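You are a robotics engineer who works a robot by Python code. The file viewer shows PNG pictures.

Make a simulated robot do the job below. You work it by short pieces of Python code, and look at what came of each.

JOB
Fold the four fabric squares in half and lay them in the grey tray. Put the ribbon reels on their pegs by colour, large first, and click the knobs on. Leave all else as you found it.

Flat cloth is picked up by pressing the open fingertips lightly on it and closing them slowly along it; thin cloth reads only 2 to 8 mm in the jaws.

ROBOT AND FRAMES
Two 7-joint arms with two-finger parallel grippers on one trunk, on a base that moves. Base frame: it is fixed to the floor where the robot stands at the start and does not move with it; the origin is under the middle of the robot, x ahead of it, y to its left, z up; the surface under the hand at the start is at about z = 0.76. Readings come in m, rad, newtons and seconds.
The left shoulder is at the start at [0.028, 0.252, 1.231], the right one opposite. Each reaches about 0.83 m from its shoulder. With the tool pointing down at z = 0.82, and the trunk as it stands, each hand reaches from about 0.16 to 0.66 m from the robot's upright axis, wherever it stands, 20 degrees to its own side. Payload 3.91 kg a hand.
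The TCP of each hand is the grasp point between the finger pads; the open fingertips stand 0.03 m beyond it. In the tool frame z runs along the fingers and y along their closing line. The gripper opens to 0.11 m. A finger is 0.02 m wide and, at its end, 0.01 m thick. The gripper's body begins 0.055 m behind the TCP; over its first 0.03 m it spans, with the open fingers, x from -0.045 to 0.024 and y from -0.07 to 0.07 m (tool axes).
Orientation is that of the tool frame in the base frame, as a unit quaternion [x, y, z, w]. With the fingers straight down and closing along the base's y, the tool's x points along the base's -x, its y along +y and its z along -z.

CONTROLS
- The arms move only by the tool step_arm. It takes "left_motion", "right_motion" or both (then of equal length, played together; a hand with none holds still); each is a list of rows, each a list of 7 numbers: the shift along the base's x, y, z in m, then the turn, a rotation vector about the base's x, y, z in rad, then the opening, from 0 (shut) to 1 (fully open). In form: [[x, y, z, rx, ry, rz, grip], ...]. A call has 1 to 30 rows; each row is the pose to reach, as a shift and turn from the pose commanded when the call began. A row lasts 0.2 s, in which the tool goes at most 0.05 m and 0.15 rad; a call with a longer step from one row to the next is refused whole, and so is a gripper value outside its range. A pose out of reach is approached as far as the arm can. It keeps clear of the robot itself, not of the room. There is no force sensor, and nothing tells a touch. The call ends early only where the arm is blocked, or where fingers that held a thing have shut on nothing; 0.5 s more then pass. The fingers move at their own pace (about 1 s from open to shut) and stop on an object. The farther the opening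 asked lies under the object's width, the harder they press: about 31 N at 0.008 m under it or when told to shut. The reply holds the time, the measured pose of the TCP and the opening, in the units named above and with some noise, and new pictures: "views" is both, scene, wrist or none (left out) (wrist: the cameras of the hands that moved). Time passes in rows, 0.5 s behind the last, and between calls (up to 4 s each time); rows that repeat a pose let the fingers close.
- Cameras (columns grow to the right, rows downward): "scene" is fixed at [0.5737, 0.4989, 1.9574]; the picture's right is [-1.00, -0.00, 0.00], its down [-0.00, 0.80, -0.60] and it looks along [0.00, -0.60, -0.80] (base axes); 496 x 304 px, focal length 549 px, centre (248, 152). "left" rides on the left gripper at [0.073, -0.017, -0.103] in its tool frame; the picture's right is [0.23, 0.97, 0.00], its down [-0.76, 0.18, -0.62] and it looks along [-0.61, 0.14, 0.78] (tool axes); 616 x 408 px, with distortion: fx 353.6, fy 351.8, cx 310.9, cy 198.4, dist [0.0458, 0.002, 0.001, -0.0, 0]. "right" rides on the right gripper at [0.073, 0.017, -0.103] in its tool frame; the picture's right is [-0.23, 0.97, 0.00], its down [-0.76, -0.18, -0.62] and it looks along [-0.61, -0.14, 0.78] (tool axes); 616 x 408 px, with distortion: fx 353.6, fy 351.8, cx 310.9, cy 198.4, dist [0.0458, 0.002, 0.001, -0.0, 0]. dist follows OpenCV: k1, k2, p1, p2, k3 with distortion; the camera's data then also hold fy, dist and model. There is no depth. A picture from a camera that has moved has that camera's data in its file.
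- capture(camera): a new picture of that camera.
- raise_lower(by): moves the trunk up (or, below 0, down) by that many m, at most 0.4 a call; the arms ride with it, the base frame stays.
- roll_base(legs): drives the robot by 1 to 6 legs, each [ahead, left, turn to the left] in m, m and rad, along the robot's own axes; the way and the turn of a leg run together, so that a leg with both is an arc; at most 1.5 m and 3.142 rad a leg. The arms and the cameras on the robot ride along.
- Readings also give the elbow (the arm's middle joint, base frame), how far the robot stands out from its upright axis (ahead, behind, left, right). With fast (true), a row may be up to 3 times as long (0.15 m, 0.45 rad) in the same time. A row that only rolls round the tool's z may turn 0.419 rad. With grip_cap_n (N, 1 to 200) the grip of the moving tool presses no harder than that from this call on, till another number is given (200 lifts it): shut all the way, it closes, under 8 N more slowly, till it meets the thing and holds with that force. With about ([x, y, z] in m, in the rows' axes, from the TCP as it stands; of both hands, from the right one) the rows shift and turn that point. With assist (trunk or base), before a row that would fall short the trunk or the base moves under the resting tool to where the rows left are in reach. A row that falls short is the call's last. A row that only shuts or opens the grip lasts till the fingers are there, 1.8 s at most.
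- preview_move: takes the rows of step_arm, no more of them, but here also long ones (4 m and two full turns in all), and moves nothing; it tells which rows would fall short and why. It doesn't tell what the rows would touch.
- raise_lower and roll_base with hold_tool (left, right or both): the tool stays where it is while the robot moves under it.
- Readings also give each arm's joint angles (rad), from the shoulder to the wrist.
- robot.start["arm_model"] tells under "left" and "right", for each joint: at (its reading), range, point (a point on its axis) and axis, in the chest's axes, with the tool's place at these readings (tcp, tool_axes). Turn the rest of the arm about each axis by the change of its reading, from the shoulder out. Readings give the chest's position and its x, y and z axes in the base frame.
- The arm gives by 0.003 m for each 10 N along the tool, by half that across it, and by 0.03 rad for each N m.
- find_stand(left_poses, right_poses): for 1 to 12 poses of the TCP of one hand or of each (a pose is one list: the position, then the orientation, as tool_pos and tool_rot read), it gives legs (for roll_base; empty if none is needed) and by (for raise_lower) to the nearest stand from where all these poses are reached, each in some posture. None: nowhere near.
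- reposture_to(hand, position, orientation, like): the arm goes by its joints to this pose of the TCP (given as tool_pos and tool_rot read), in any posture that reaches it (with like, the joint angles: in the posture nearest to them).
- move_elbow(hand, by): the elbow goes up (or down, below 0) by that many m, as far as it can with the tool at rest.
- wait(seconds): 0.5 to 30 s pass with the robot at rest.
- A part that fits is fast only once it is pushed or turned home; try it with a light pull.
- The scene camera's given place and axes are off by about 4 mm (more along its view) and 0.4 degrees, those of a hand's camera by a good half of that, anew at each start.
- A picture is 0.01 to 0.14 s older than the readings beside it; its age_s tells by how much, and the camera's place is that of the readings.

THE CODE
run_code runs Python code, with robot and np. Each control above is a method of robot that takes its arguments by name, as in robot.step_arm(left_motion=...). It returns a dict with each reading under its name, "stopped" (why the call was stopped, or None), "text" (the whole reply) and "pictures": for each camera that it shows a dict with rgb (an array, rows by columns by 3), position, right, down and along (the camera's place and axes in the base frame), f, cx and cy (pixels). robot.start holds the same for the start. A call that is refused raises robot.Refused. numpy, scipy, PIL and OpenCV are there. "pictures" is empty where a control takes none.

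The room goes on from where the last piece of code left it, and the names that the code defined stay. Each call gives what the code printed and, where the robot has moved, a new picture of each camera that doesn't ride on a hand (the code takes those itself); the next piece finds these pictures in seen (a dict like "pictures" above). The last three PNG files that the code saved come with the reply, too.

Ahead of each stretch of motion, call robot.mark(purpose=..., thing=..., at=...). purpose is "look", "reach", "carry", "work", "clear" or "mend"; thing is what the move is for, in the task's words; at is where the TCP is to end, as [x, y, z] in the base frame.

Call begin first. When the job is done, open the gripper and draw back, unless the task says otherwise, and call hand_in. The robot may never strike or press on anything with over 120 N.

Request:
begin()

```text
The code runs in /workdir/runs/start0.
time: 0.0
left_tool_pos: [0.43, -0.0185, 0.9851]
left_tool_rot: [0.0, 1.0, 0.003, -0.002]
left_gripper_width: 0.11
left_joint angles: [1.545, 0.162, -1.407, 1.6, 1.304, -1.698, 1.4]
left_elbow: [0.3501, 0.277, 1.146]
right_tool_pos: [0.3293, -0.4985, 0.9174]
right_tool_rot: [0.002, 1.0, 0.004, 0.001]
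right_gripper_width: 0.11
right_joint angles: [0.061, 1.038, 0.213, 1.95, 1.086, -1.749, 0.23]
right_elbow: [0.026, -0.542, 1.065]
trunk travel left (down, up): [-0.485, 0.03]
robot x, y, heading: [0.0041, 0.0015, 0.003]
stands out: [0.48, 0.28, 0.34, 0.62]
chest position: [0.008, -0.0001, 1.2364]
chest axes: [[0.9693, 0.0, -0.2458], [0.0, 1.0, 0.0], [0.2458, 0.0, 0.9693]]
at 0 s; pictures: scene
```

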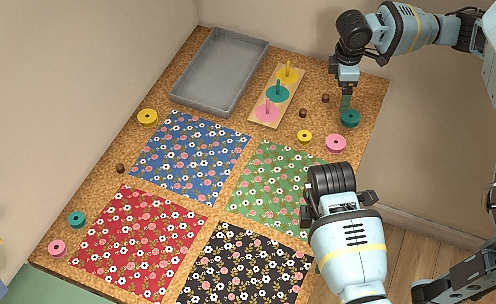

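```python
from PIL import Image
import cv2, json
print(robot.start.keys())
print(robot.start['text'])
print(json.dumps(robot.start['arm_model'],default=str)[:5000])
P={}
for c in ['scene','left','right']:
    r=robot.capture(camera=c)
    p=r['pictures'][c]; P[c]=p
    print(c,{k:v for k,v in p.items() if k!='rgb'})
    im=Image.fromarray(p['rgb'])
    if c=='scene': im=im.resize((496*3,304*3),Image.LANCZOS)
    else: im=im.resize((616*2,408*2),Image.LANCZOS)
    im.save(c+'.png')
```

```text
dict_keys(['stopped', 'text', 'time', 'left_tool_pos', 'left_tool_rot', 'left_gripper_width', 'left_joint angles', 'left_elbow', 'right_tool_pos', 'right_tool_rot', 'right_gripper_width', 'right_joint angles', 'right_elbow', 'trunk travel left (down, up)', 'robot x, y, heading', 'stands out', 'chest position', 'chest axes', 'pictures', 'arm_model'])
time: 0.0
left_tool_pos: [0.43, -0.0185, 0.9851]
left_tool_rot: [0.0, 1.0, 0.003, -0.002]
left_gripper_width: 0.11
left_joint angles: [1.545, 0.162, -1.407, 1.6, 1.304, -1.698, 1.4]
left_elbow: [0.3501, 0.277, 1.146]
right_tool_pos: [0.3293, -0.4985, 0.9174]
right_tool_rot: [0.002, 1.0, 0.004, 0.001]
right_gripper_width: 0.11
right_joint angles: [0.061, 1.038, 0.213, 1.95, 1.086, -1.749, 0.23]
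right_elbow: [0.026, -0.542, 1.065]
trunk travel left (down, up): [-0.485, 0.03]
robot x, y, heading: [0.0041, 0.0015, 0.003]
stands out: [0.48, 0.28, 0.34, 0.62]
chest position: [0.008, -0.0001, 1.2364]
chest axes: [[0.9693, 0.0, -0.2458], [0.0, 1.0, 0.0], [0.2458, 0.0, 0.9693]]
{"left": {"at": [1.54479, 0.16266, -1.40708, 1.59959, 1.30341, -1.69786, 1.39888], "range": [[-1.15192, 2.96706], [-0.40143, 2.56563], [-2.56563, 2.56563], [0.03491, 2.51327], [-2.86234, 2.86234], [-2.00713, 2.00713], [-3.00197, 3.00197]], "point": [[0.02, 0.182, 0.0], [0.02, 0.252, 0.0], [0.1185, 0.2682, -0.0026], [0.3532, 0.2767, -0.0038], [0.3963, 0.1846, 0.0113], [0.4246, -0.0197, 0.0446], [0.4379, -0.0194, -0.0088]], "axis": [[0.0, -1.0, 0.0], [0.026, 0.0, 0.9997], [-0.9865, -0.1619, 0.0256], [0.0007, -0.1608, -0.987], [-0.1354, 0.9779, -0.1594], [-0.9554, -0.1715, -0.2405], [-0.2433, -0.0051, 0.9699]], "slides": [false, false, false, false, false, false, false], "tcp": [0.4708, -0.0187, -0.1397], "tool_axes": [[-0.97, -0.0005, -0.2433], [-0.0018, 1.0, 0.0048], [0.2433, 0.0051, -0.9699]]}, "right": {"at": [0.06144, 1.03847, 0.21258, 1.95023, 1.08525, -1.74952, 0.23038], "range": [[-1.15192, 2.96706], [-0.40143, 2.56563], [-2.56563, 2.56563], [0.03491, 2.51327], [-2.86234, 2.86234], [-2.00713, 2.00713], [-3.00197, 3.00197]], "point": [[0.02, -0.182, 0.0], [0.02, -0.252, 0.0], [0.0231, -0.338, -0.0506], [0.0593, -0.542, -0.1613], [0.1578, -0.5456, -0.1323], [0.3426, -0.4997, -0.0463], [0.3562, -0.4993, -0.0995]], "axis": [[0.0, -1.0, 0.0], [-0.9981, 0.0, -0.0613], [0.0311, -0.8616, -0.5065], [-0.2623, -0.4961, 0.8277], [0.8844, 0.2196, 0.4118], [0.2191, -0.9745, 0.0492], [0.2483, 0.0069, -0.9687]], "slides": [false, false, false, false, false, false, false], "tcp": [0.3897, -0.4984, -0.2303],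 "tool_axes": [[-0.9687, 0.0041, -0.2483], [0.0022, 1.0, 0.0077], [0.2483, 0.0069, -0.9687]]}}
scene {'position': array([0.5737, 0.4989, 1.9574]), 'right': array([-1.    , -0.0042,  0.    ]), 'down': array([-0.0034,  0.8001, -0.5998]), 'along': array([ 0.0025, -0.5998, -0.8002]), 'f': 549.0, 'cx': 248.0, 'cy': 152.0, 'age_s': 0.019}
left {'position': array([ 0.3574, -0.036 ,  1.0872]), 'right': array([-0.228 ,  0.9736,  0.0065]), 'down': array([0.7632, 0.1746, 0.6222]), 'along': array([ 0.6047,  0.1468, -0.7828]), 'f': 353.6, 'cx': 310.9, 'cy': 198.4, 'fy': 351.8, 'dist': array([ 0.0458,  0.002 ,  0.001 , -0.    ,  0.    ]), 'model': 'radial', 'age_s': 0.033}
right {'position': array([ 0.256 , -0.4815,  1.0207]), 'right': array([0.2305, 0.973 , 0.0084]), 'down': array([ 0.7592, -0.1853,  0.624 ]), 'along': array([ 0.6087, -0.1375, -0.7814]), 'f': 353.6, 'cx': 310.9, 'cy': 198.4, 'fy': 351.8, 'dist': array([ 0.0458,  0.002 ,  0.001 , -0.    ,  0.    ]), 'model': 'radial', 'age_s': 0.018}
at 0 s; pictures: scene.png, left.png, right.png
```

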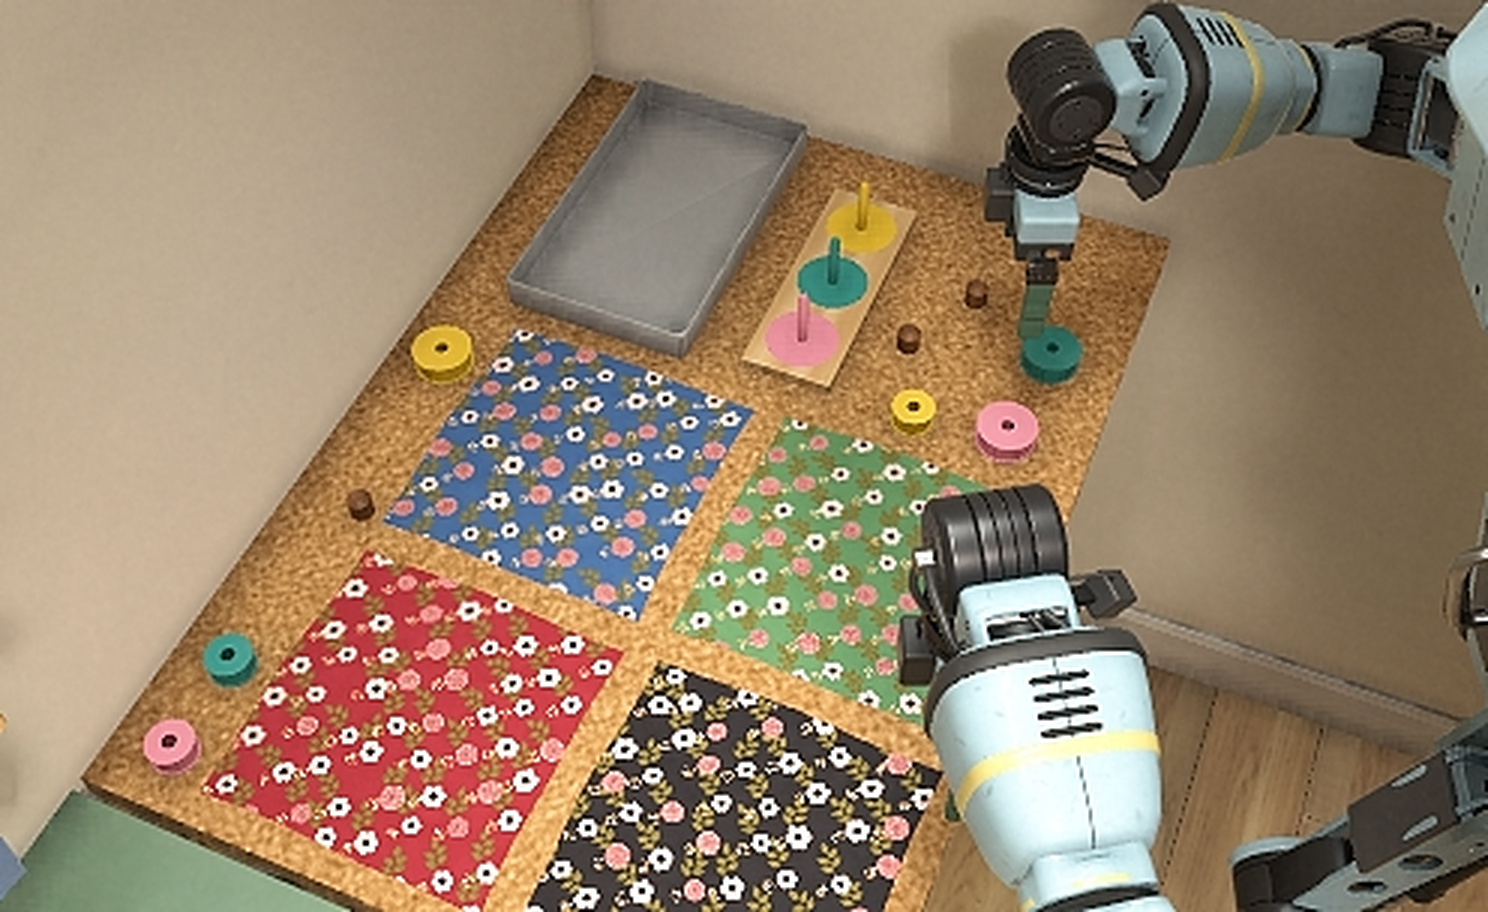

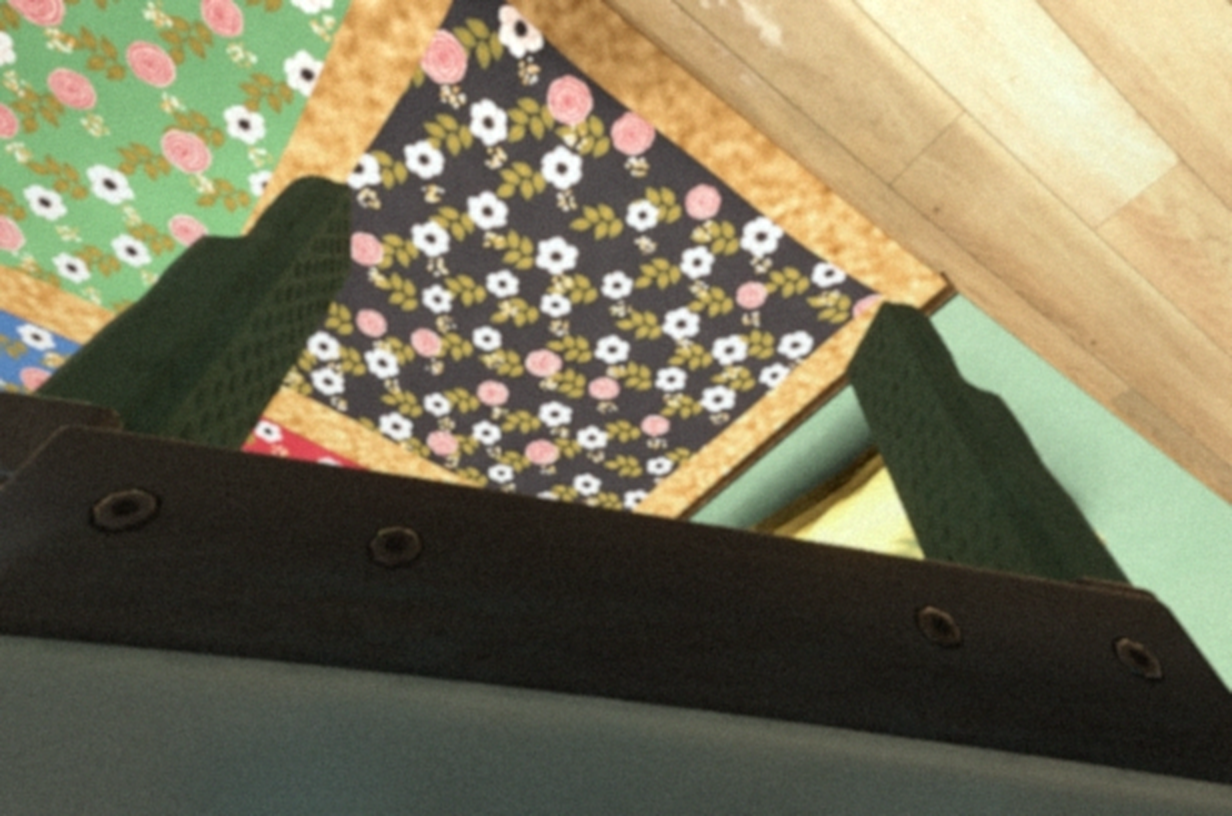

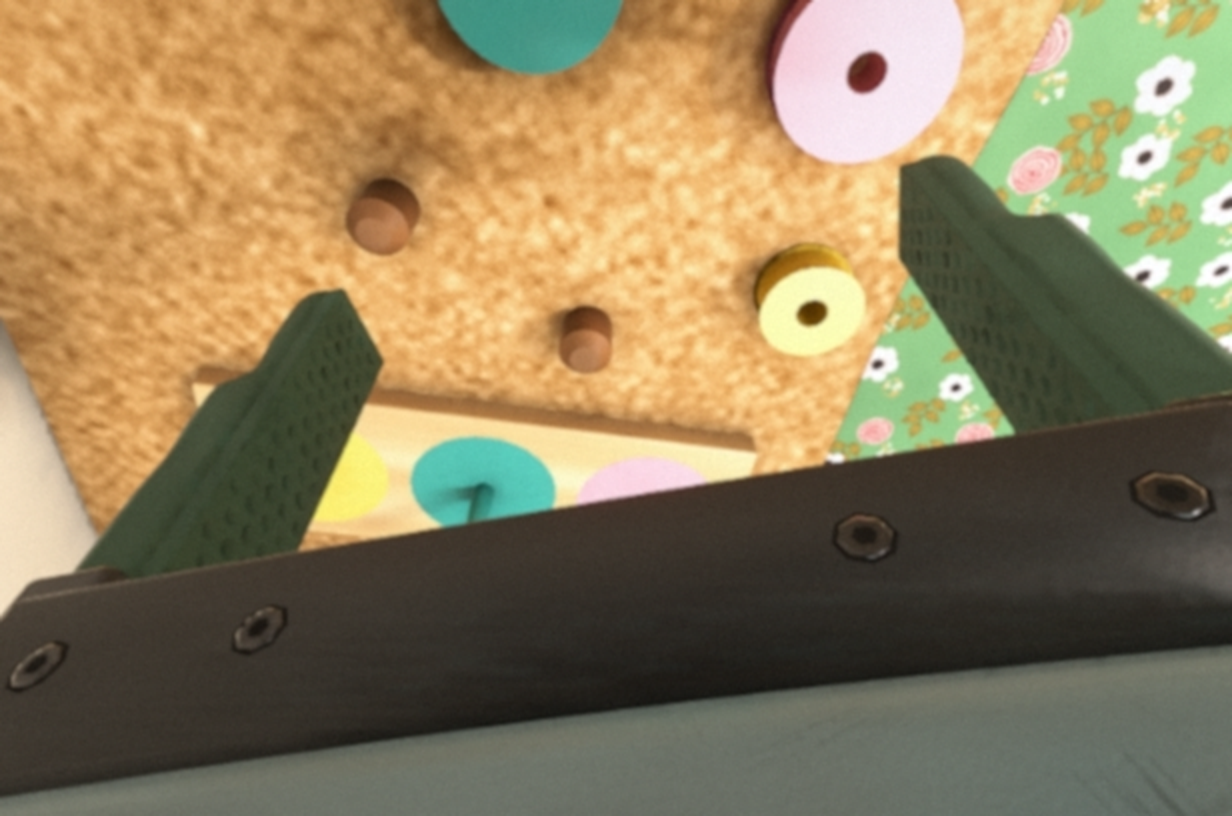

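```python
from scipy.spatial.transform import Rotation as Rot
from PIL import ImageDraw
def proj(p,X):
    X=np.asarray(X,float); d=X-p['position']
    x=d@p['right']; y=d@p['down']; z=d@p['along']
    a=x/z; b=y/z
    if 'dist' in p:
        k1,k2,p1,p2,k3=p['dist']; r2=a*a+b*b
        s=1+k1*r2+k2*r2*r2+k3*r2**3
        a,b=a*s+2*p1*a*b+p2*(r2+2*a*a), b*s+p1*(r2+2*b*b)+2*p2*a*b
    return np.stack([p['cx']+p['f']*a,p['cy']+p.get('fy',p['f'])*b],-1)
def ray(p,u,v):
    a=(u-p['cx'])/p['f']; b=(v-p['cy'])/p.get('fy',p['f'])
    if 'dist' in p:
        K=np.array([[p['f'],0,p['cx']],[0,p['fy'],p['cy']],[0,0,1.]])
        a,b=cv2.undistortPoints(np.array([[[u,v]]],float),K,np.array(p['dist'],float))[0,0]
    d=p['along']+a*p['right']+b*p['down']
    return d/np.linalg.norm(d)
def px(p,u,v,z=0.76):
    d=ray(p,u,v); t=(z-p['position'][2])/d[2]
    return p['position']+t*d
def ortho(p,x0,x1,y0,y1,z=0.76,res=0.001,grid=0.05,name=None):
    # picture: up = +x, left = +y
    xs=np.arange(x1,x0,-res); ys=np.arange(y1,y0,-res)
    XX,YY=np.meshgrid(xs,ys,indexing='ij')
    W=np.stack([XX,YY,np.full_like(XX,z)],-1)
    uv=proj(p,W).astype(np.float32)
    im=cv2.remap(p['rgb'],uv[...,0],uv[...,1],cv2.INTER_CUBIC)
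    im[((W-p['position'])@p['along'])<0.02]=0
    I=Image.fromarray(im); D=ImageDraw.Draw(I,'RGBA')
    if grid:
        for x in np.arange(np.ceil(x0/grid)*grid,x1,grid):
            r=(x1-x)/res; D.line([(0,r),(I.width,r)],fill=(255,255,255,70)); D.text((2,r),'%.2f'%x,fill=(0,255,255,255))
        for y in np.arange(np.ceil(y0/grid)*grid,y1,grid):
            c=(y1-y)/res; D.line([(c,0),(c,I.height)],fill=(255,255,255,70)); D.text((c+1,2),'%.2f'%y,fill=(0,255,255,255))
    if name: I.save(name)
    return I
def grab(c,n=1):
    ps=[robot.capture(camera=c)['pictures'][c] for i in range(n)]
    p=dict(ps[-1]); p['rgb']=np.mean([q['rgb'].astype(float) for q in ps],0).round().astype(np.uint8)
    if c!='scene':
        for k in ['position','right','down','along']: p[k]=np.mean([q[k] for q in ps],0)
    return p
S0=grab('scene',8); L0=grab('left',4); R0=grab('right',4)
ortho(S0,0.1,1.15,-0.95,0.3,name='a.png')
ortho(R0,0.2,0.7,-0.8,-0.2,res=0.0006,name='b.png')
ortho(L0,0.3,0.9,-0.3,0.4,res=0.0007,name='c.png')
```

```text
at 0 s; pictures: a.png, b.png, c.png
```

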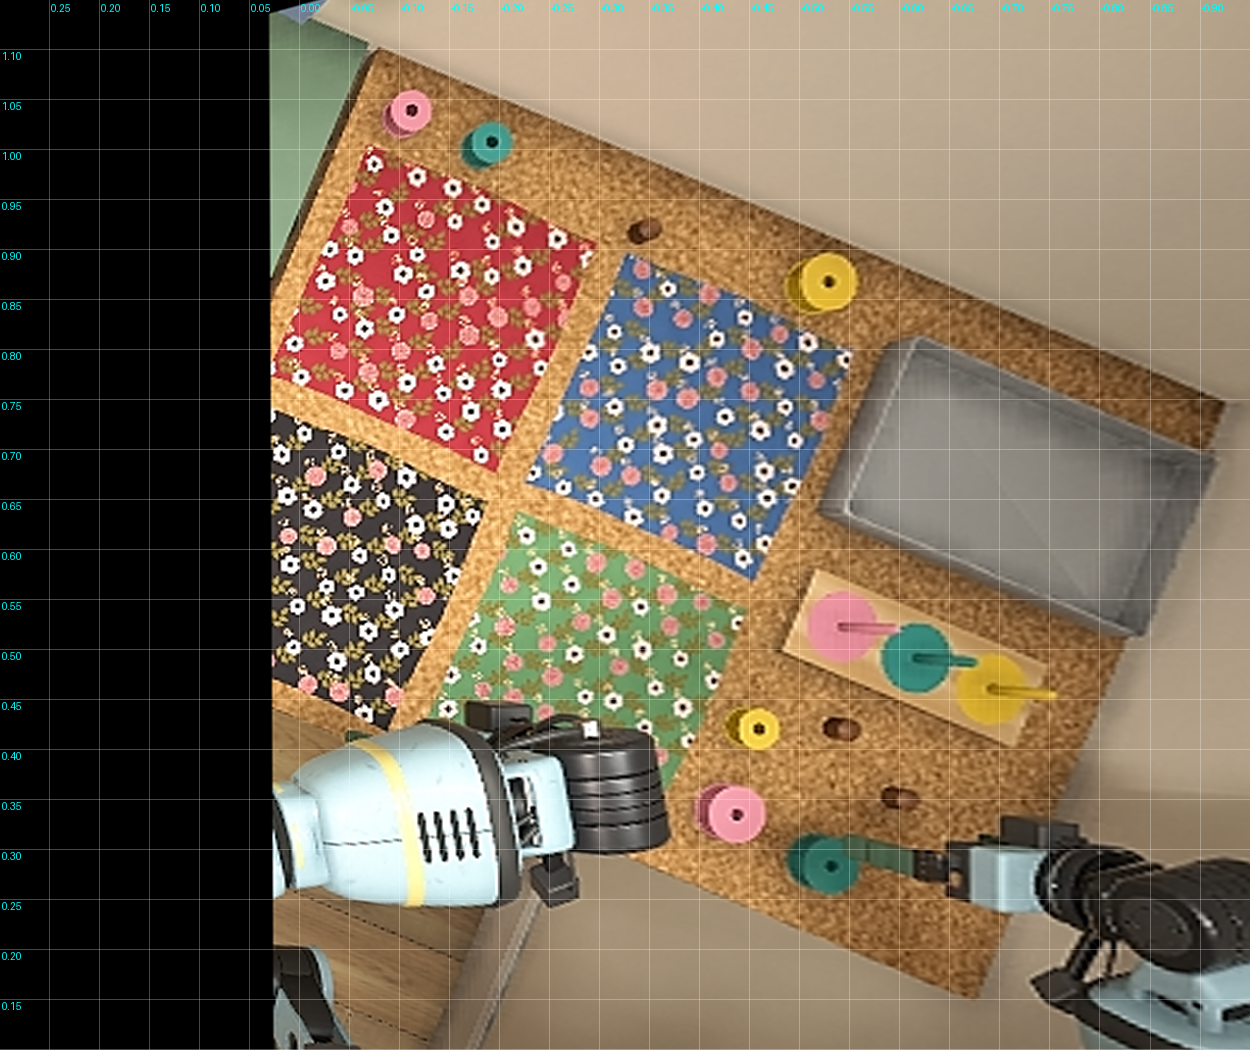

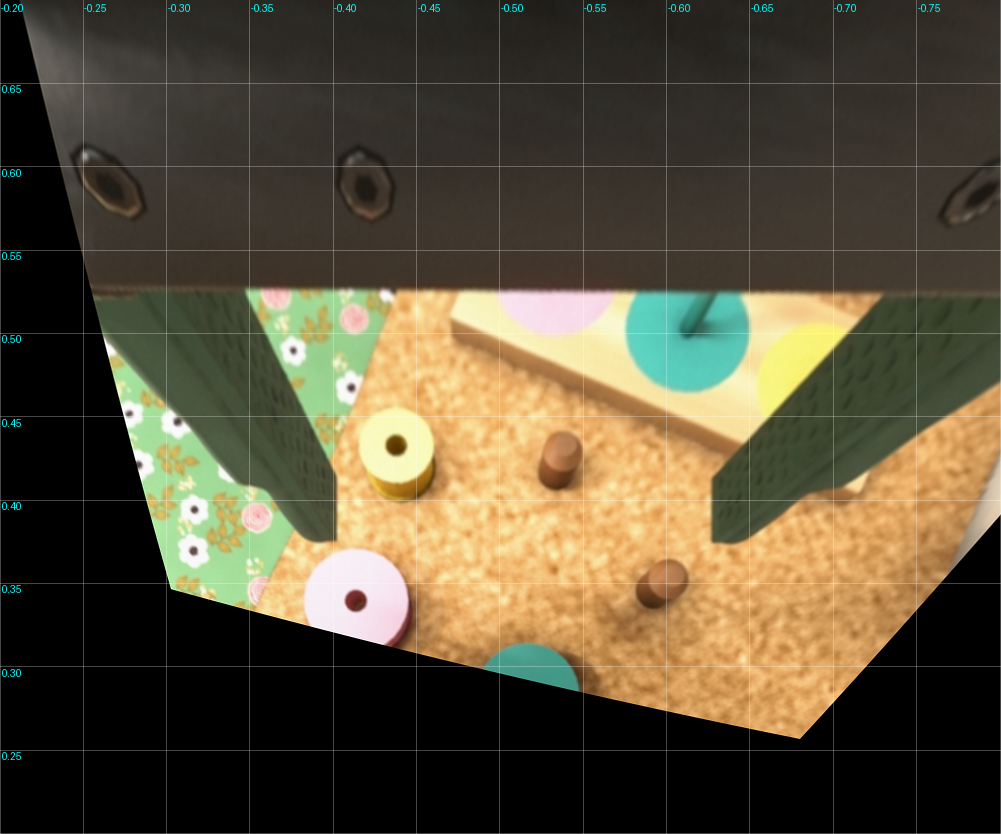

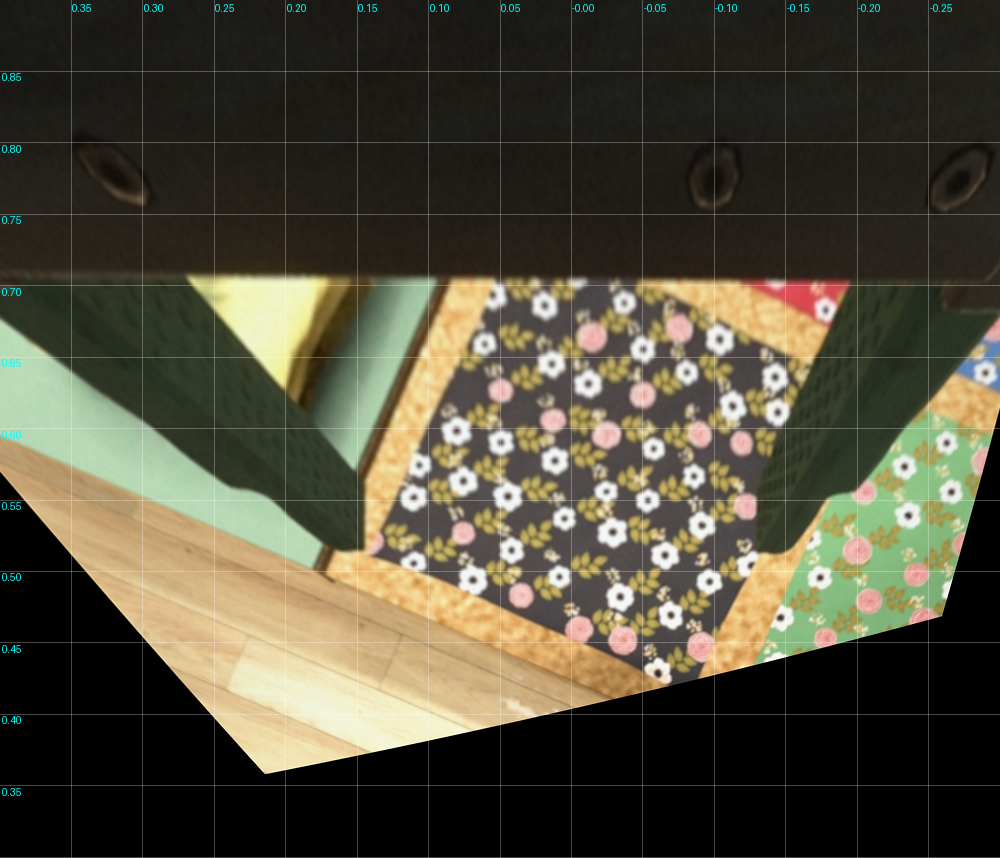

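```python
TH=np.radians(-22.0)
U=np.array([np.cos(TH),np.sin(TH),0]); V=np.array([-np.sin(TH),np.cos(TH),0]); Z=np.array([0,0,1.])
def W(u,v,z): return u*U+v*V+z*Z
def T(X): X=np.asarray(X,float); return np.stack([X@U,X@V,X@Z],-1)
def tortho(p,u0,u1,v0,v1,z=0.76,res=0.001,grid=0.05,name=None,marks=()):
    us=np.arange(u1,u0,-res); vs=np.arange(v1,v0,-res)
    UU,VV=np.meshgrid(us,vs,indexing='ij')
    Wd=UU[...,None]*U+VV[...,None]*V+z*Z
    uv=proj(p,Wd).astype(np.float32)
    im=cv2.remap(p['rgb'],uv[...,0],uv[...,1],cv2.INTER_CUBIC)
    d=Wd-p['position']; dz=d@p['along']
    im[(dz<0.02)|(np.abs(d@p['right'])>1.5*dz)|(np.abs(d@p['down'])>1.5*dz)]=0
    I=Image.fromarray(im); D=ImageDraw.Draw(I,'RGBA')
    if grid:
        for x in np.arange(np.ceil(u0/grid)*grid,u1,grid):
            r=(u1-x)/res; D.line([(0,r),(I.width,r)],fill=(255,255,255,70)); D.text((2,r),'%.2f'%x,fill=(0,255,255,255))
        for y in np.arange(np.ceil(v0/grid)*grid,v1,grid):
            c=(v1-y)/res; D.line([(c,0),(c,I.height)],fill=(255,255,255,70)); D.text((c+1,2),'%.2f'%y,fill=(0,255,255,255))
    for m in marks:
        r=(u1-m[0])/res; c=(v1-m[1])/res
        D.line([(c-6,r),(c+6,r)],fill=(255,0,255,255)); D.line([(c,r-6),(c,r+6)],fill=(255,0,255,255))
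        if len(m)>2: D.ellipse([c-m[2]/res,r-m[2]/res,c+m[2]/res,r+m[2]/res],outline=(255,0,255,255))
    if name: I.save(name)
    return I
tortho(S0,0.3,1.15,-0.7,0.45,res=0.0008,name='a.png')
Image.fromarray(S0['rgb']).crop((160,10,400,170)).resize((1440,960),Image.BICUBIC).save('b.png')
Image.fromarray(S0['rgb']).crop((300,120,496,304)).resize((196*6,184*6),Image.BICUBIC).save('c.png')
import inspect
print([m for m in dir(robot) if not m.startswith('_')])
```

```text
['Refused', 'start']
at 0 s; pictures: a.png, b.png, c.png
```

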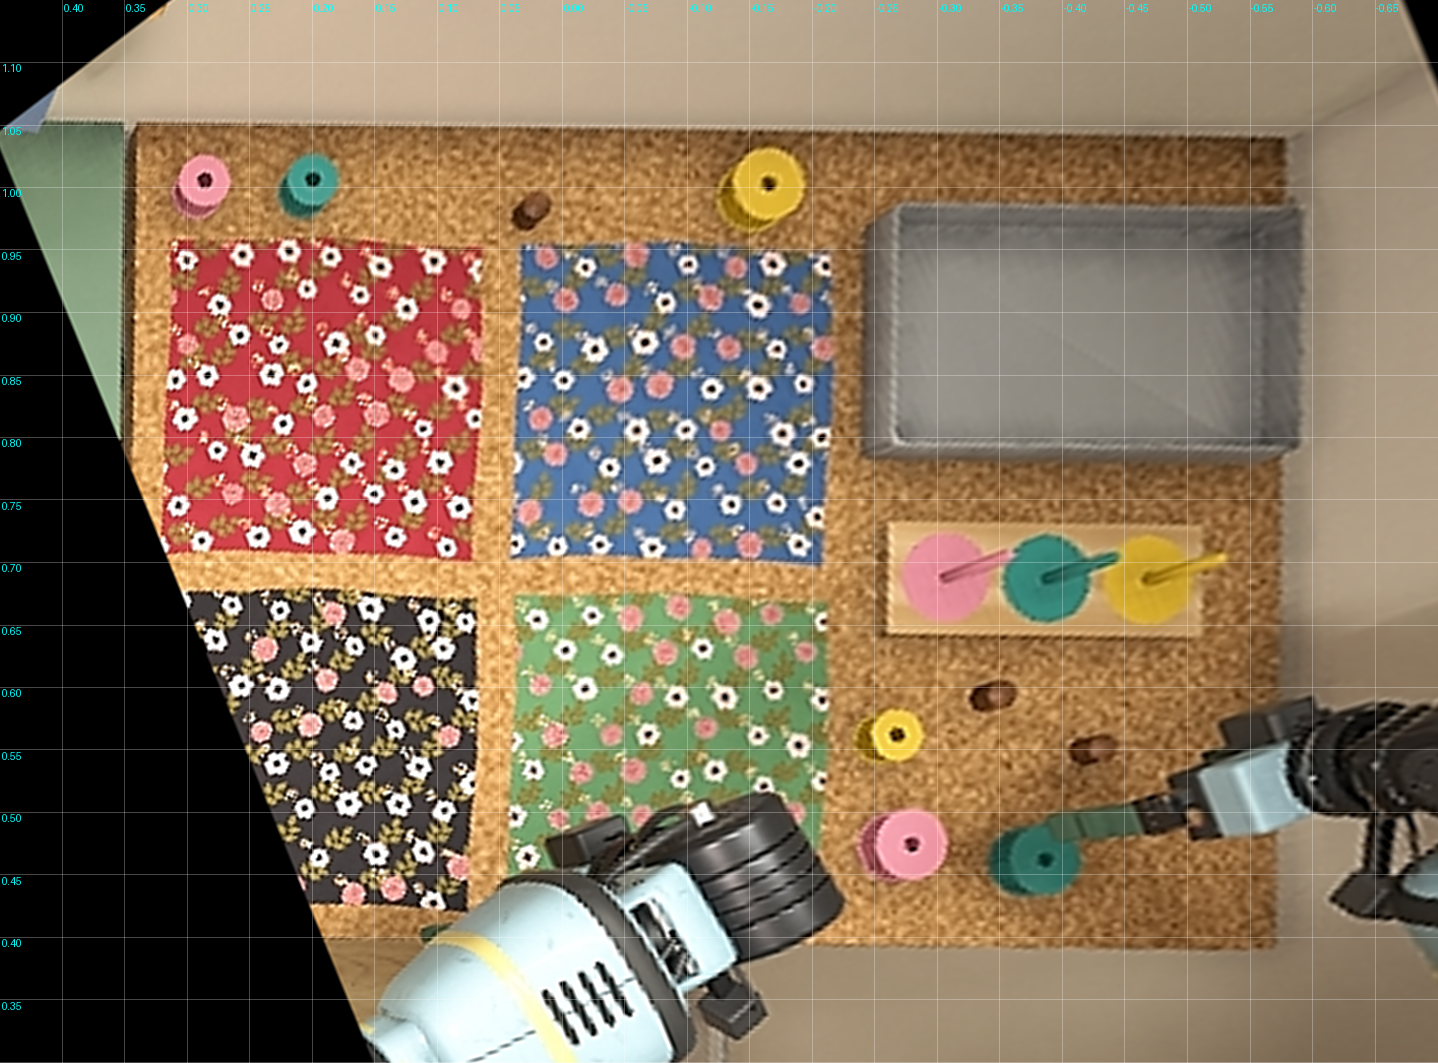

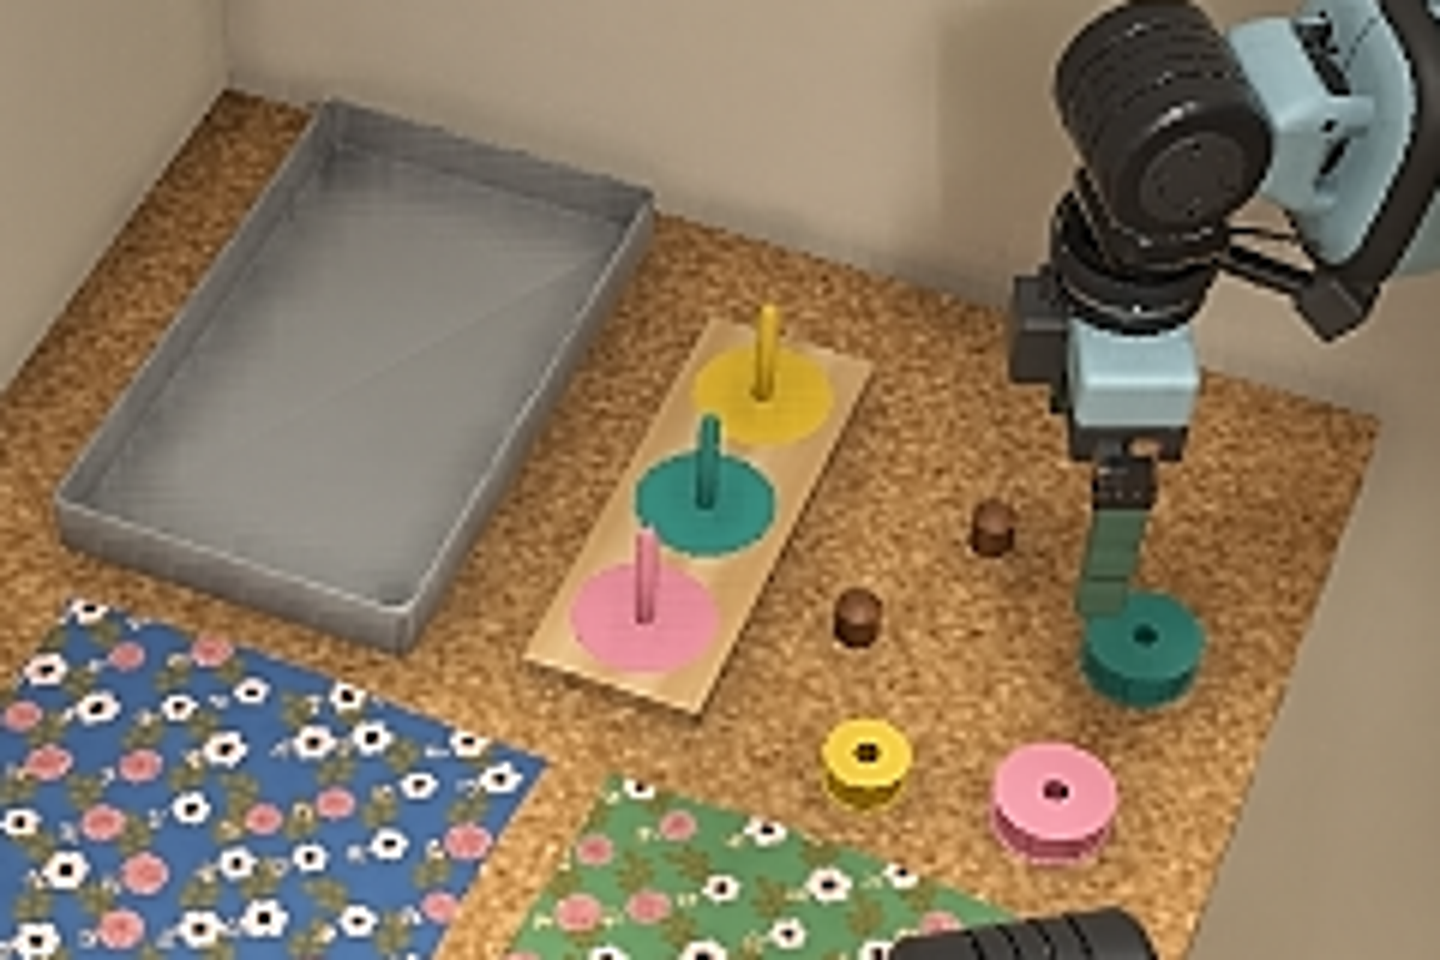

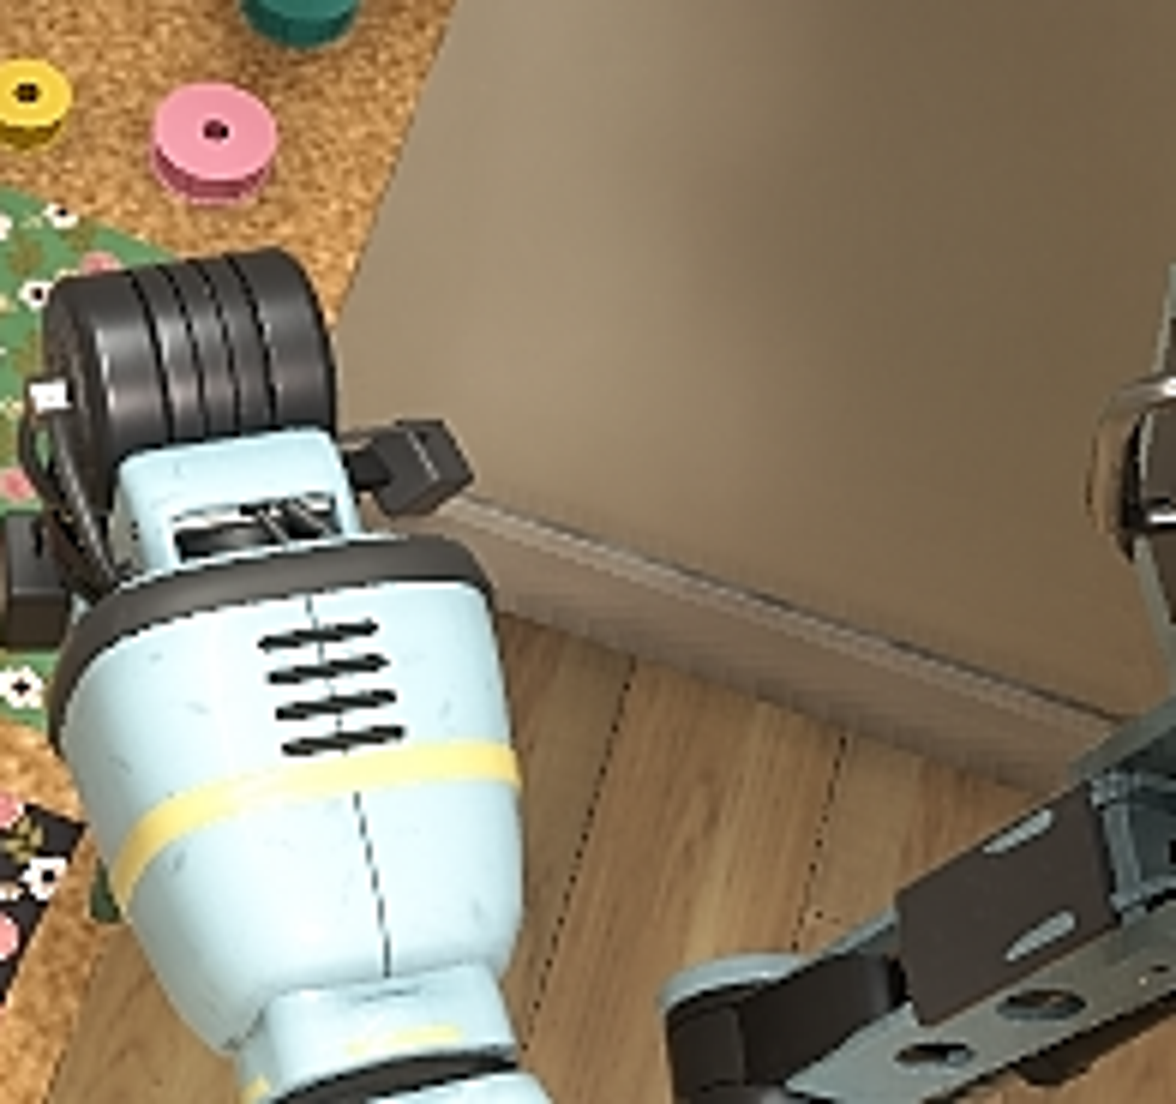

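```python
np.set_printoptions(precision=4,suppress=True,linewidth=150)
for uv in [(383.3,221.7),(470,251.7)]: print('baseboard',T(px(S0,*uv,z=0)))
print('base corner', T(px(S0,410,286,z=0.15)),T(px(S0,410,286,z=0.25)))
# wall corner: vertical line
for z in [0.76,0.8,0.9]: print(T(px(S0,160+228/6,10+88/6,z)),T(px(S0,160+225/6,10+0/6,z)))
RD=Rot.from_quat([0,1,0,0])
def ori(yaw=0,pitch=0,roll=0):
    # table frame: yaw about z (deg), pitch>0: fingers point away from the robot (along +u after yaw=0), roll>0: fingers point to +v ; tilt is in table axes
    R=Rot.from_rotvec(Z*(TH+np.radians(yaw)))*RD
    tv=-V*np.radians(pitch)+U*np.radians(roll)
    return Rot.from_rotvec(tv)*R
def pose(u,v,z,yaw=0,pitch=0,roll=0): return [float(a) for a in list(W(u,v,z))+list(ori(yaw,pitch,roll).as_quat())]
print(T(ori(0,20,0).as_matrix().T))
for nm,kw in dict(
  farL=dict(left_poses=[pose(0.99,0.3,0.78)]),
  farL20=dict(left_poses=[pose(0.99,0.3,0.78,0,20)]),
  farL35=dict(left_poses=[pose(0.99,0.3,0.78,0,35)]),
  farR=dict(right_poses=[pose(0.99,-0.15,0.78)]),
  tray=dict(left_poses=[pose(0.88,-0.29,0.8)],right_poses=[pose(0.88,-0.51,0.8)]),
  tray20=dict(left_poses=[pose(0.88,-0.29,0.8,0,20)],right_poses=[pose(0.88,-0.51,0.8,0,20)]),
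  ).items():
    r=robot.find_stand(**kw); print(nm,r['text'])
```

```text
baseboard [ 0.2567 -0.5609 -0.    ]
baseboard [-0.0905 -0.5578 -0.    ]
base corner [ 0.1158 -0.2507  0.15  ] [ 0.1285 -0.1993  0.25  ]
[ 1.0361 -0.5768  0.76  ] [ 1.0699 -0.644   0.76  ]
[ 1.013  -0.5349  0.8   ] [ 1.0457 -0.5999  0.8   ]
[ 0.9553 -0.4301  0.9   ] [ 0.9851 -0.4895  0.9   ]
[[-0.9397 -0.     -0.342 ]
 [ 0.      1.     -0.    ]
 [ 0.342   0.     -0.9397]]
farL legs: [[0.375, -0.15, 0.0], [0.0, 0.0, -0.524]]
by: -0.1
farL20 legs: [[0.375, -0.15, 0.0], [0.0, 0.0, -0.262]]
by: -0.1
farL35 legs: [[0.375, -0.075, 0.0], [0.0, 0.0, -0.262]]
by: -0.1
farR legs: [[0.375, 0.0, 0.0]]
by: -0.1
tray legs: [[0.3, -0.375, 0.0], [0.0, 0.0, -0.524]]
by: -0.1
tray20 legs: [[0.3, -0.3, 0.0], [0.0, 0.0, -0.524]]
by: -0.1
at 0 s; pictures: scene
```

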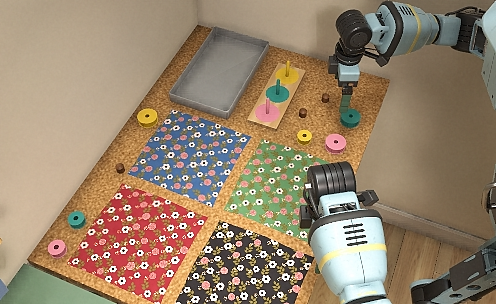

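```python
for x in np.arange(0.58,0.80,0.02):
    r=robot.find_stand(left_poses=[[float(x),0.25,0.79,0,1,0,0]]); print(round(x,2),r['text'].replace('\n',' '))
for z in [0.79]:
  for x in [0.62,0.66,0.7]:
    r=robot.preview_move(left_motion=[[x-0.43,0.27,z-0.985,0,0,0,1]]); print(x,r['text']); 
print(r.keys())
```

```text
0.58 legs: [] by: -0.2
0.6 legs: [[0.075, 0.0, 0.0]] by: -0.1
0.62 legs: [[0.075, 0.0, 0.0]] by: -0.1
0.64 legs: [[0.075, 0.0, 0.0]] by: -0.1
0.66 legs: [[0.075, 0.0, 0.0]] by: -0.2
0.68 legs: [[0.15, 0.0, 0.0]] by: -0.1
0.7 legs: [[0.15, 0.0, 0.0]] by: -0.1
0.72 legs: [[0.15, 0.0, 0.0]] by: -0.2
0.74 legs: [[0.15, 0.0, 0.0]] by: -0.2
0.76 legs: [[0.225, 0.0, 0.0]] by: -0.1
0.78 legs: [[0.225, 0.0, 0.0]] by: -0.1
0.8 legs: [[0.225, 0.0, 0.0]] by: -0.2
0.62 every row is in reach
0.66 left hand would fall short: row 1 (row 1: the arm is stretched; short by 0.055 m and 0.0 rad; the last pose is in reach with the trunk moved by -0.15 m; with assist the robot looks for a place from which the rows are in reach)
0.7 left hand would fall short: row 1 (row 1: the arm is stretched; short by 0.106 m and 0.0 rad; the last pose is in reach with the trunk moved by -0.15 m; with assist the robot looks for a place from which the rows are in reach)
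dict_keys(['stopped', 'text', 'left hand would fall short', 'pictures'])
at 0 s; pictures: scene
```

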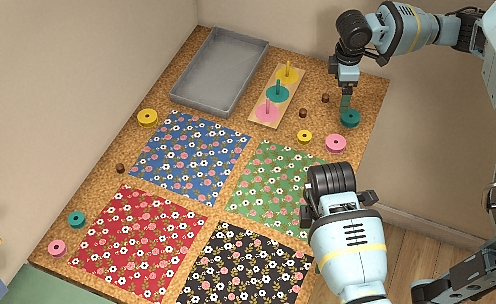

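```python
for x in np.arange(0.70,1.0,0.02):
    r=robot.preview_move(left_motion=[[float(x)-0.43,0.27,0.79-0.985,0,0,0,1]]); print(round(x,2),r['text'][40:260]); 
```

```text
0.7 : the arm is stretched; short by 0.106 m and 0.0 rad; the last pose is in reach with the trunk moved by -0.15 m; with assist the robot looks for a place from which the rows are in reach)
0.72 : the arm is stretched; short by 0.129 m and 0.0 rad; the last pose is in reach with the trunk moved by -0.2 m; with assist the robot looks for a place from which the rows are in reach)
0.74 : the arm is stretched; short by 0.153 m and 0.0 rad; the last pose is in reach with the trunk moved by -0.3 m; with assist the robot looks for a place from which the rows are in reach)
0.76 : the arm is stretched; short by 0.175 m and 0.0 rad; no clear posture reaches the last pose from here; it does with the base 0.1 m ahead and 0.0 to the left and the trunk moved by -0.15; with assist the robot looks for 
0.78 : the arm is stretched; short by 0.198 m and 0.0 rad; no clear posture reaches the last pose from here; it does with the base 0.1 m ahead and 0.0 to the left and the trunk moved by -0.3; with assist the robot looks for a
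0.8 : the arm is stretched; short by 0.22 m and 0.0 rad; no clear posture reaches the last pose from here; it does with the base 0.2 m ahead and 0.0 to the left and the trunk moved by -0.15; with assist the robot looks for a
0.82 : the arm is stretched; short by 0.241 m and 0.0 rad; no clear posture reaches the last pose from here; it does with the base 0.2 m ahead and 0.0 to the left and the trunk moved by -0.15; with assist the robot looks for 
0.84 : the arm is stretched; short by 0.263 m and 0.0 rad; no clear posture reaches the last pose from here; it does with the base 0.2 m ahead and 0.0 to the left and the trunk moved by -0.15; with assist the robot looks for 
0.86 : the arm is stretched; short by 0.283 m and 0.0 rad; no clear posture reaches the last pose from here; it does with the base 0.2 m ahead and 0.0 to the left and the trunk moved by -0.15; with assist the robot looks for 
0.88 : the arm is stretched; short by 0.304 m and 0.0 rad; no clear posture reaches the last pose from here; it does with the base 0.2 m ahead and 0.0 to the left and the trunk moved by -0.3; with assist the robot looks for a
0.9 : the arm is stretched; short by 0.325 m and 0.0 rad; no clear posture reaches the last pose from here; it does with the base 0.3 m ahead and 0.0 to the left and the trunk moved by -0.15; with assist the robot looks for 
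0.92 : the arm is stretched; short by 0.345 m and 0.0 rad; no clear posture reaches the last pose from here; it does with the base 0.3 m ahead and 0.0 to the left and the trunk moved by -0.15; with assist the robot looks for 
0.94 : the arm is stretched; short by 0.365 m and 0.0 rad; no clear posture reaches the last pose from here; it does with the base 0.3 m ahead and 0.0 to the left and the trunk moved by -0.15; with assist the robot looks for 
0.96 : the arm is stretched; short by 0.385 m and 0.0 rad; no clear posture reaches the last pose from here; it does with the base 0.3 m ahead and 0.0 to the left and the trunk moved by -0.15; with assist the robot looks for 
0.98 : the arm is stretched; short by 0.404 m and 0.0 rad; no clear posture reaches the last pose from here; it does with the base 0.3 m ahead and 0.0 to the left and the trunk moved by -0.3; with assist the robot looks for a
1.0 : the arm is stretched; short by 0.425 m and 0.0 rad; no clear posture reaches the last pose from here; it does with the base 0.45 m ahead and 0.0 to the left; with assist the robot looks for a place from which the rows
at 0 s; pictures: scene
```

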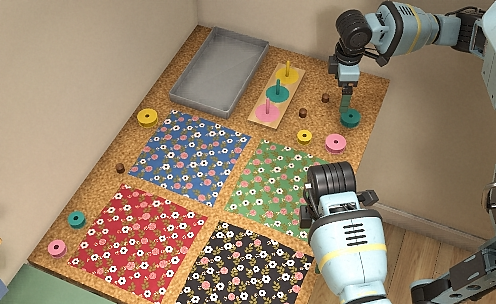

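```python
from scipy.spatial.transform import Slerp
from scipy.optimize import least_squares
AM=robot.start['arm_model']
ST=dict(robot.start)
CMD={}
def upd(r):
    for k,v in r.items():
        if k not in('pictures',): ST[k]=v
def sync(hands=('left','right')):
    for h in hands:
        g=CMD[h][2] if h in CMD else 1.0
        CMD[h]=[np.array(ST[h+'_tool_pos'],float),Rot.from_quat(ST[h+'_tool_rot']),g]
sync()
def chest():
    return np.array(ST['chest position'],float),np.array(ST['chest axes'],float).T
def fk(h,q,ch=None):
    m=AM[h]; c,A=ch or chest()
    R=np.eye(3); t=np.zeros(3); pts=[]
    for i in range(7):
        p=np.array(m['point'][i]); a=np.array(m['axis'][i]); a=a/np.linalg.norm(a)
        pts.append(R@p+t)
        Ri=Rot.from_rotvec(a*(q[i]-m['at'][i])).as_matrix()
        t=t+R@(p-Ri@p); R=R@Ri
    tcp=R@np.array(m['tcp'])+t; Rt=R@np.array(m['tool_axes']).T
    return c+A@tcp, A@Rt, np.array([c+A@p for p in pts])
def show(r=None):
    s=''
    for h in('left','right'):
        p=T(ST[h+'_tool_pos']); d=T(np.array(ST[h+'_tool_pos'])-CMD[h][0])*1000
        e=(Rot.from_quat(ST[h+'_tool_rot'])*CMD[h][1].inv()).as_rotvec()
        s+='%s tcp %s err_mm %s rerr %s w %.4f elbow %s q %s\n'%(h,p,d.round(1),T(e).round(3),ST[h+'_gripper_width'],T(ST[h+'_elbow']).round(3),np.round(ST[h+'_joint angles'],2))
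    b=ST['robot x, y, heading']
    s+='base u,v %s hd %.1f chest %s tilt %.1f out %s t %.1f stopped %s'%(T([b[0],b[1],0])[:2].round(3),np.degrees(b[2]-TH),T(ST['chest position']).round(3),np.degrees(np.arcsin(-ST['chest axes'][0][2])),ST['stands out'],ST['time'],ST['stopped'])
    print(s)
def wp(u,v,z,yaw=0,pitch=0,roll=0,g=None): return [W(u,v,z),ori(yaw,pitch,roll),g]
def _dense(start,wps,blend,n=40):
    P=[start]
    for w in wps:
        l=P[-1]; P.append([l[0] if w is None or w[0] is None else np.array(w[0],float), l[1] if w is None or w[1] is None else w[1], l[2] if w is None or w[2] is None else w[2]])
    K=len(P)-1; s=np.linspace(0,K,K*n+1)
    # corner rounding in the path parameter
    Wt=np.zeros((len(s),K+1))
    for j,x in enumerate(s):
        k=int(round(x)); b=blend[k-1] if 0<k<K else 0
        if b>0 and abs(x-k)<b:
            t=(x-k+b)/(2*b)
            Wt[j,k-1]=(1-t)**2*b; Wt[j,k+1]=t*t*b; Wt[j,k]=1-Wt[j,k-1]-Wt[j,k+1]
        else:
            i=min(int(x),K-1); Wt[j,i]=1-(x-i); Wt[j,i+1]=x-i
    pos=Wt@np.array([p[0] for p in P]); g=Wt@np.array([p[2] for p in P])
    Q=[P[0][1].as_quat()]
    for p in P[1:]:
        q=p[1].as_quat(); Q.append(q if q@Q[-1]>=0 else -q)
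    q=Wt@np.array(Q); q/=np.linalg.norm(q,axis=1)[:,None]
    return pos,q,g
def plan(left=None,right=None,v=0.04,w=0.13,blend=0.4,ease=1.5,nmin=1):
    H={h:x for h,x in(('left',left),('right',right)) if x}
    K=max(len(x) for x in H.values())
    bl=[blend]*K if np.isscalar(blend) else list(blend)
    D={h:_dense(CMD[h],list(x)+[None]*(K-len(x)),bl) for h,x in H.items()}
    vv=np.repeat([v]*K if np.isscalar(v) else v,40)
    c=np.zeros(K*40)+1e-6
    for h,(p,q,g) in D.items():
        R=Rot.from_quat(q)
        c=np.maximum(c,np.linalg.norm(np.diff(p,axis=0),axis=1)/vv)
        c=np.maximum(c,(R[1:]*R[:-1].inv()).magnitude()/w)
        c=np.maximum(c,np.abs(np.diff(g))/0.2)
    S=np.r_[0,np.cumsum(c)]; L=S[-1]
    N=max(nmin,int(np.ceil(L+ease)))
    tt=np.linspace(0,N,400); e=max(min(ease,N/2),1e-3)
    sp=np.minimum(1,np.minimum(tt,N-tt)/e); cs=np.r_[0,np.cumsum((sp[1:]+sp[:-1])/2)]; cs*=L/cs[-1]
    sk=np.interp(np.arange(1,N+1),tt,cs)
    out={}
    for h,(p,q,g) in D.items():
        I=lambda A:np.stack([np.interp(sk,S,A[:,i]) for i in range(A.shape[1])],-1)
        out[h]=[[a,Rot.from_quat(b),float(np.clip(c_,0,1))] for a,b,c_ in zip(I(p),I(q),np.interp(sk,S,g))]
    return out
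def rows(h,path):
    p0,R0,_=CMD[h]
    return [[float(x) for x in list(p-p0)+list((R*R0.inv()).as_rotvec())+[g]] for p,R,g in path]
def prev(pl):
    N=len(next(iter(pl.values()))); idx=list(range(N)) if N<=30 else list(np.linspace(0,N-1,30).round().astype(int))
    r=robot.preview_move(**{h+'_motion':rows(h,[x[i] for i in idx]) for h,x in pl.items()})
    print('preview',N,'rows:',r['text']); return 'every row is in reach' in r['text']
def run(pl,quiet=False,**kw):
    N=len(next(iter(pl.values())))
    for a in range(0,N,30):
        r=robot.step_arm(**{h+'_motion':rows(h,x[a:a+30]) for h,x in pl.items()},**kw)
        upd(r)
        for h,x in pl.items(): CMD[h]=list(x[a:a+30][-1])
        extra=[k for k in r if k not in robot.start]
        if r['stopped'] or extra:
            print('!!',r['text']); 
            if r['stopped'] or any('short' in k for k in extra):
                sync(pl.keys()); show(); raise RuntimeError('move ended early')
    if not quiet: show()
    return r
def mark(purpose,thing,at): robot.mark(purpose=purpose,thing=thing,at=[round(float(a),4) for a in at])
def save(p,name,s=2): Image.fromarray(p['rgb']).resize((p['rgb'].shape[1]*s,p['rgb'].shape[0]*s),Image.BICUBIC).save(name)
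for h in('left','right'): print(fk(h,ST[h+'_joint angles'])[0],T(fk(h,ST[h+'_joint angles'])[2]))
show()
pl=plan(left=[wp(0.28,0.14,0.93,5),wp(0.27,0.14,0.82,-10)],right=[wp(0.50,-0.2,0.95,-15),wp(0.50,-0.08,0.95,-50)])
prev(pl)
```

```text
[ 0.4297 -0.0191  0.9855] [[-0.0427  0.1789  1.2315]
 [-0.069   0.2438  1.2315]
 [ 0.0129  0.2943  1.2048]
 [ 0.2205  0.3872  1.146 ]
 [ 0.2971  0.3187  1.1501]
 [ 0.4065  0.1425  1.1755]
 [ 0.4061  0.1427  1.1204]]
[ 0.3291 -0.4984  0.9172] [[ 0.0936 -0.1586  1.2315]
 [ 0.1198 -0.2235  1.2315]
 [ 0.1433 -0.3067  1.1816]
 [ 0.2269 -0.4929  1.0654]
 [ 0.3234 -0.4579  1.0692]
 [ 0.492  -0.3404  1.1071]
 [ 0.4919 -0.3399  1.0522]]
left tcp [0.4056 0.1439 0.9851] err_mm [0. 0. 0.] rerr [0. 0. 0.] w 0.1100 elbow [0.221 0.388 1.146] q [ 1.54  0.16 -1.41  1.6   1.3  -1.7   1.4 ]
right tcp [ 0.4921 -0.3388  0.9174] err_mm [0. 0. 0.] rerr [0. 0. 0.] w 0.1100 elbow [ 0.227 -0.493  1.065] q [ 0.06  1.04  0.21  1.95  1.09 -1.75  0.23]
base u,v [0.003 0.003] hd 22.2 chest [0.007 0.003 1.236] tilt 14.2 out [0.48, 0.28, 0.34, 0.62] t 0.0 stopped None
preview 12 rows: every row is in reach
at 0 s; pictures: scene
```

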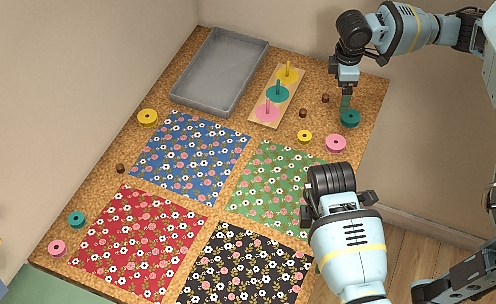

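```python
pl=plan(left=[wp(0.29,0.15,0.94,8),wp(0.27,0.15,0.83,-10)])
if prev(pl):
    mark('look','floor under the table, where the base must stand',W(0.27,0.15,0.83))
    run(pl)
    L1=grab('left',4); save(L1,'a.png')
    S1=grab('scene',8); save(S1,'c.png',3)
    tortho(L1,0.0,1.1,-0.7,0.8,z=0.0,res=0.0015,grid=0.1,name='b.png')
```

```text
preview 8 rows: every row is in reach
!! time: 2.1
left_tool_pos: [0.3068, 0.0383, 0.8297]
left_tool_rot: [0.277, 0.961, -0.001, 0.0]
left_gripper_width: 0.11
left_joint angles: [1.302, 0.365, -1.712, 1.946, 0.998, -1.463, 1.087]
left_elbow: [0.3048, 0.3432, 1.069]
right_tool_pos: [0.3293, -0.4985, 0.9176]
right_tool_rot: [0.002, 1.0, 0.004, 0.002]
right_gripper_width: 0.11
right_joint angles: [0.061, 1.038, 0.215, 1.951, 1.086, -1.751, 0.23]
right_elbow: [0.026, -0.542, 1.065]
left joints allow a turn about the tool's z of: [4.538, -2.618]
trunk travel left (down, up): [-0.485, 0.03]
robot x, y, heading: [0.0041, 0.0015, 0.003]
stands out: [0.39, 0.28, 0.4, 0.62]
chest position: [0.0082, -0.0001, 1.2361]
chest axes: [[0.9691, 0.0, -0.2467], [0.0, 1.0, 0.0], [0.2467, 0.0, 0.9691]]
left tcp [0.2701 0.1504 0.8297] err_mm [ 0.1  0.4 -0.3] rerr [-0.002 -0.    -0.003] w 0.1100 elbow [0.154 0.432 1.069] q [ 1.3   0.36 -1.71  1.95  1.   -1.46  1.09]
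right tcp [ 0.4921 -0.3388  0.9176] err_mm [0.  0.  0.2] rerr [ 0.001 -0.002 -0.   ] w 0.1100 elbow [ 0.227 -0.493  1.065] q [ 0.06  1.04  0.22  1.95  1.09 -1.75  0.23]
base u,v [0.003 0.003] hd 22.2 chest [0.008 0.003 1.236] tilt 14.3 out [0.39, 0.28, 0.4, 0.62] t 2.1 stopped None
at 2 s; pictures: scene, a.png, c.png, b.png
```

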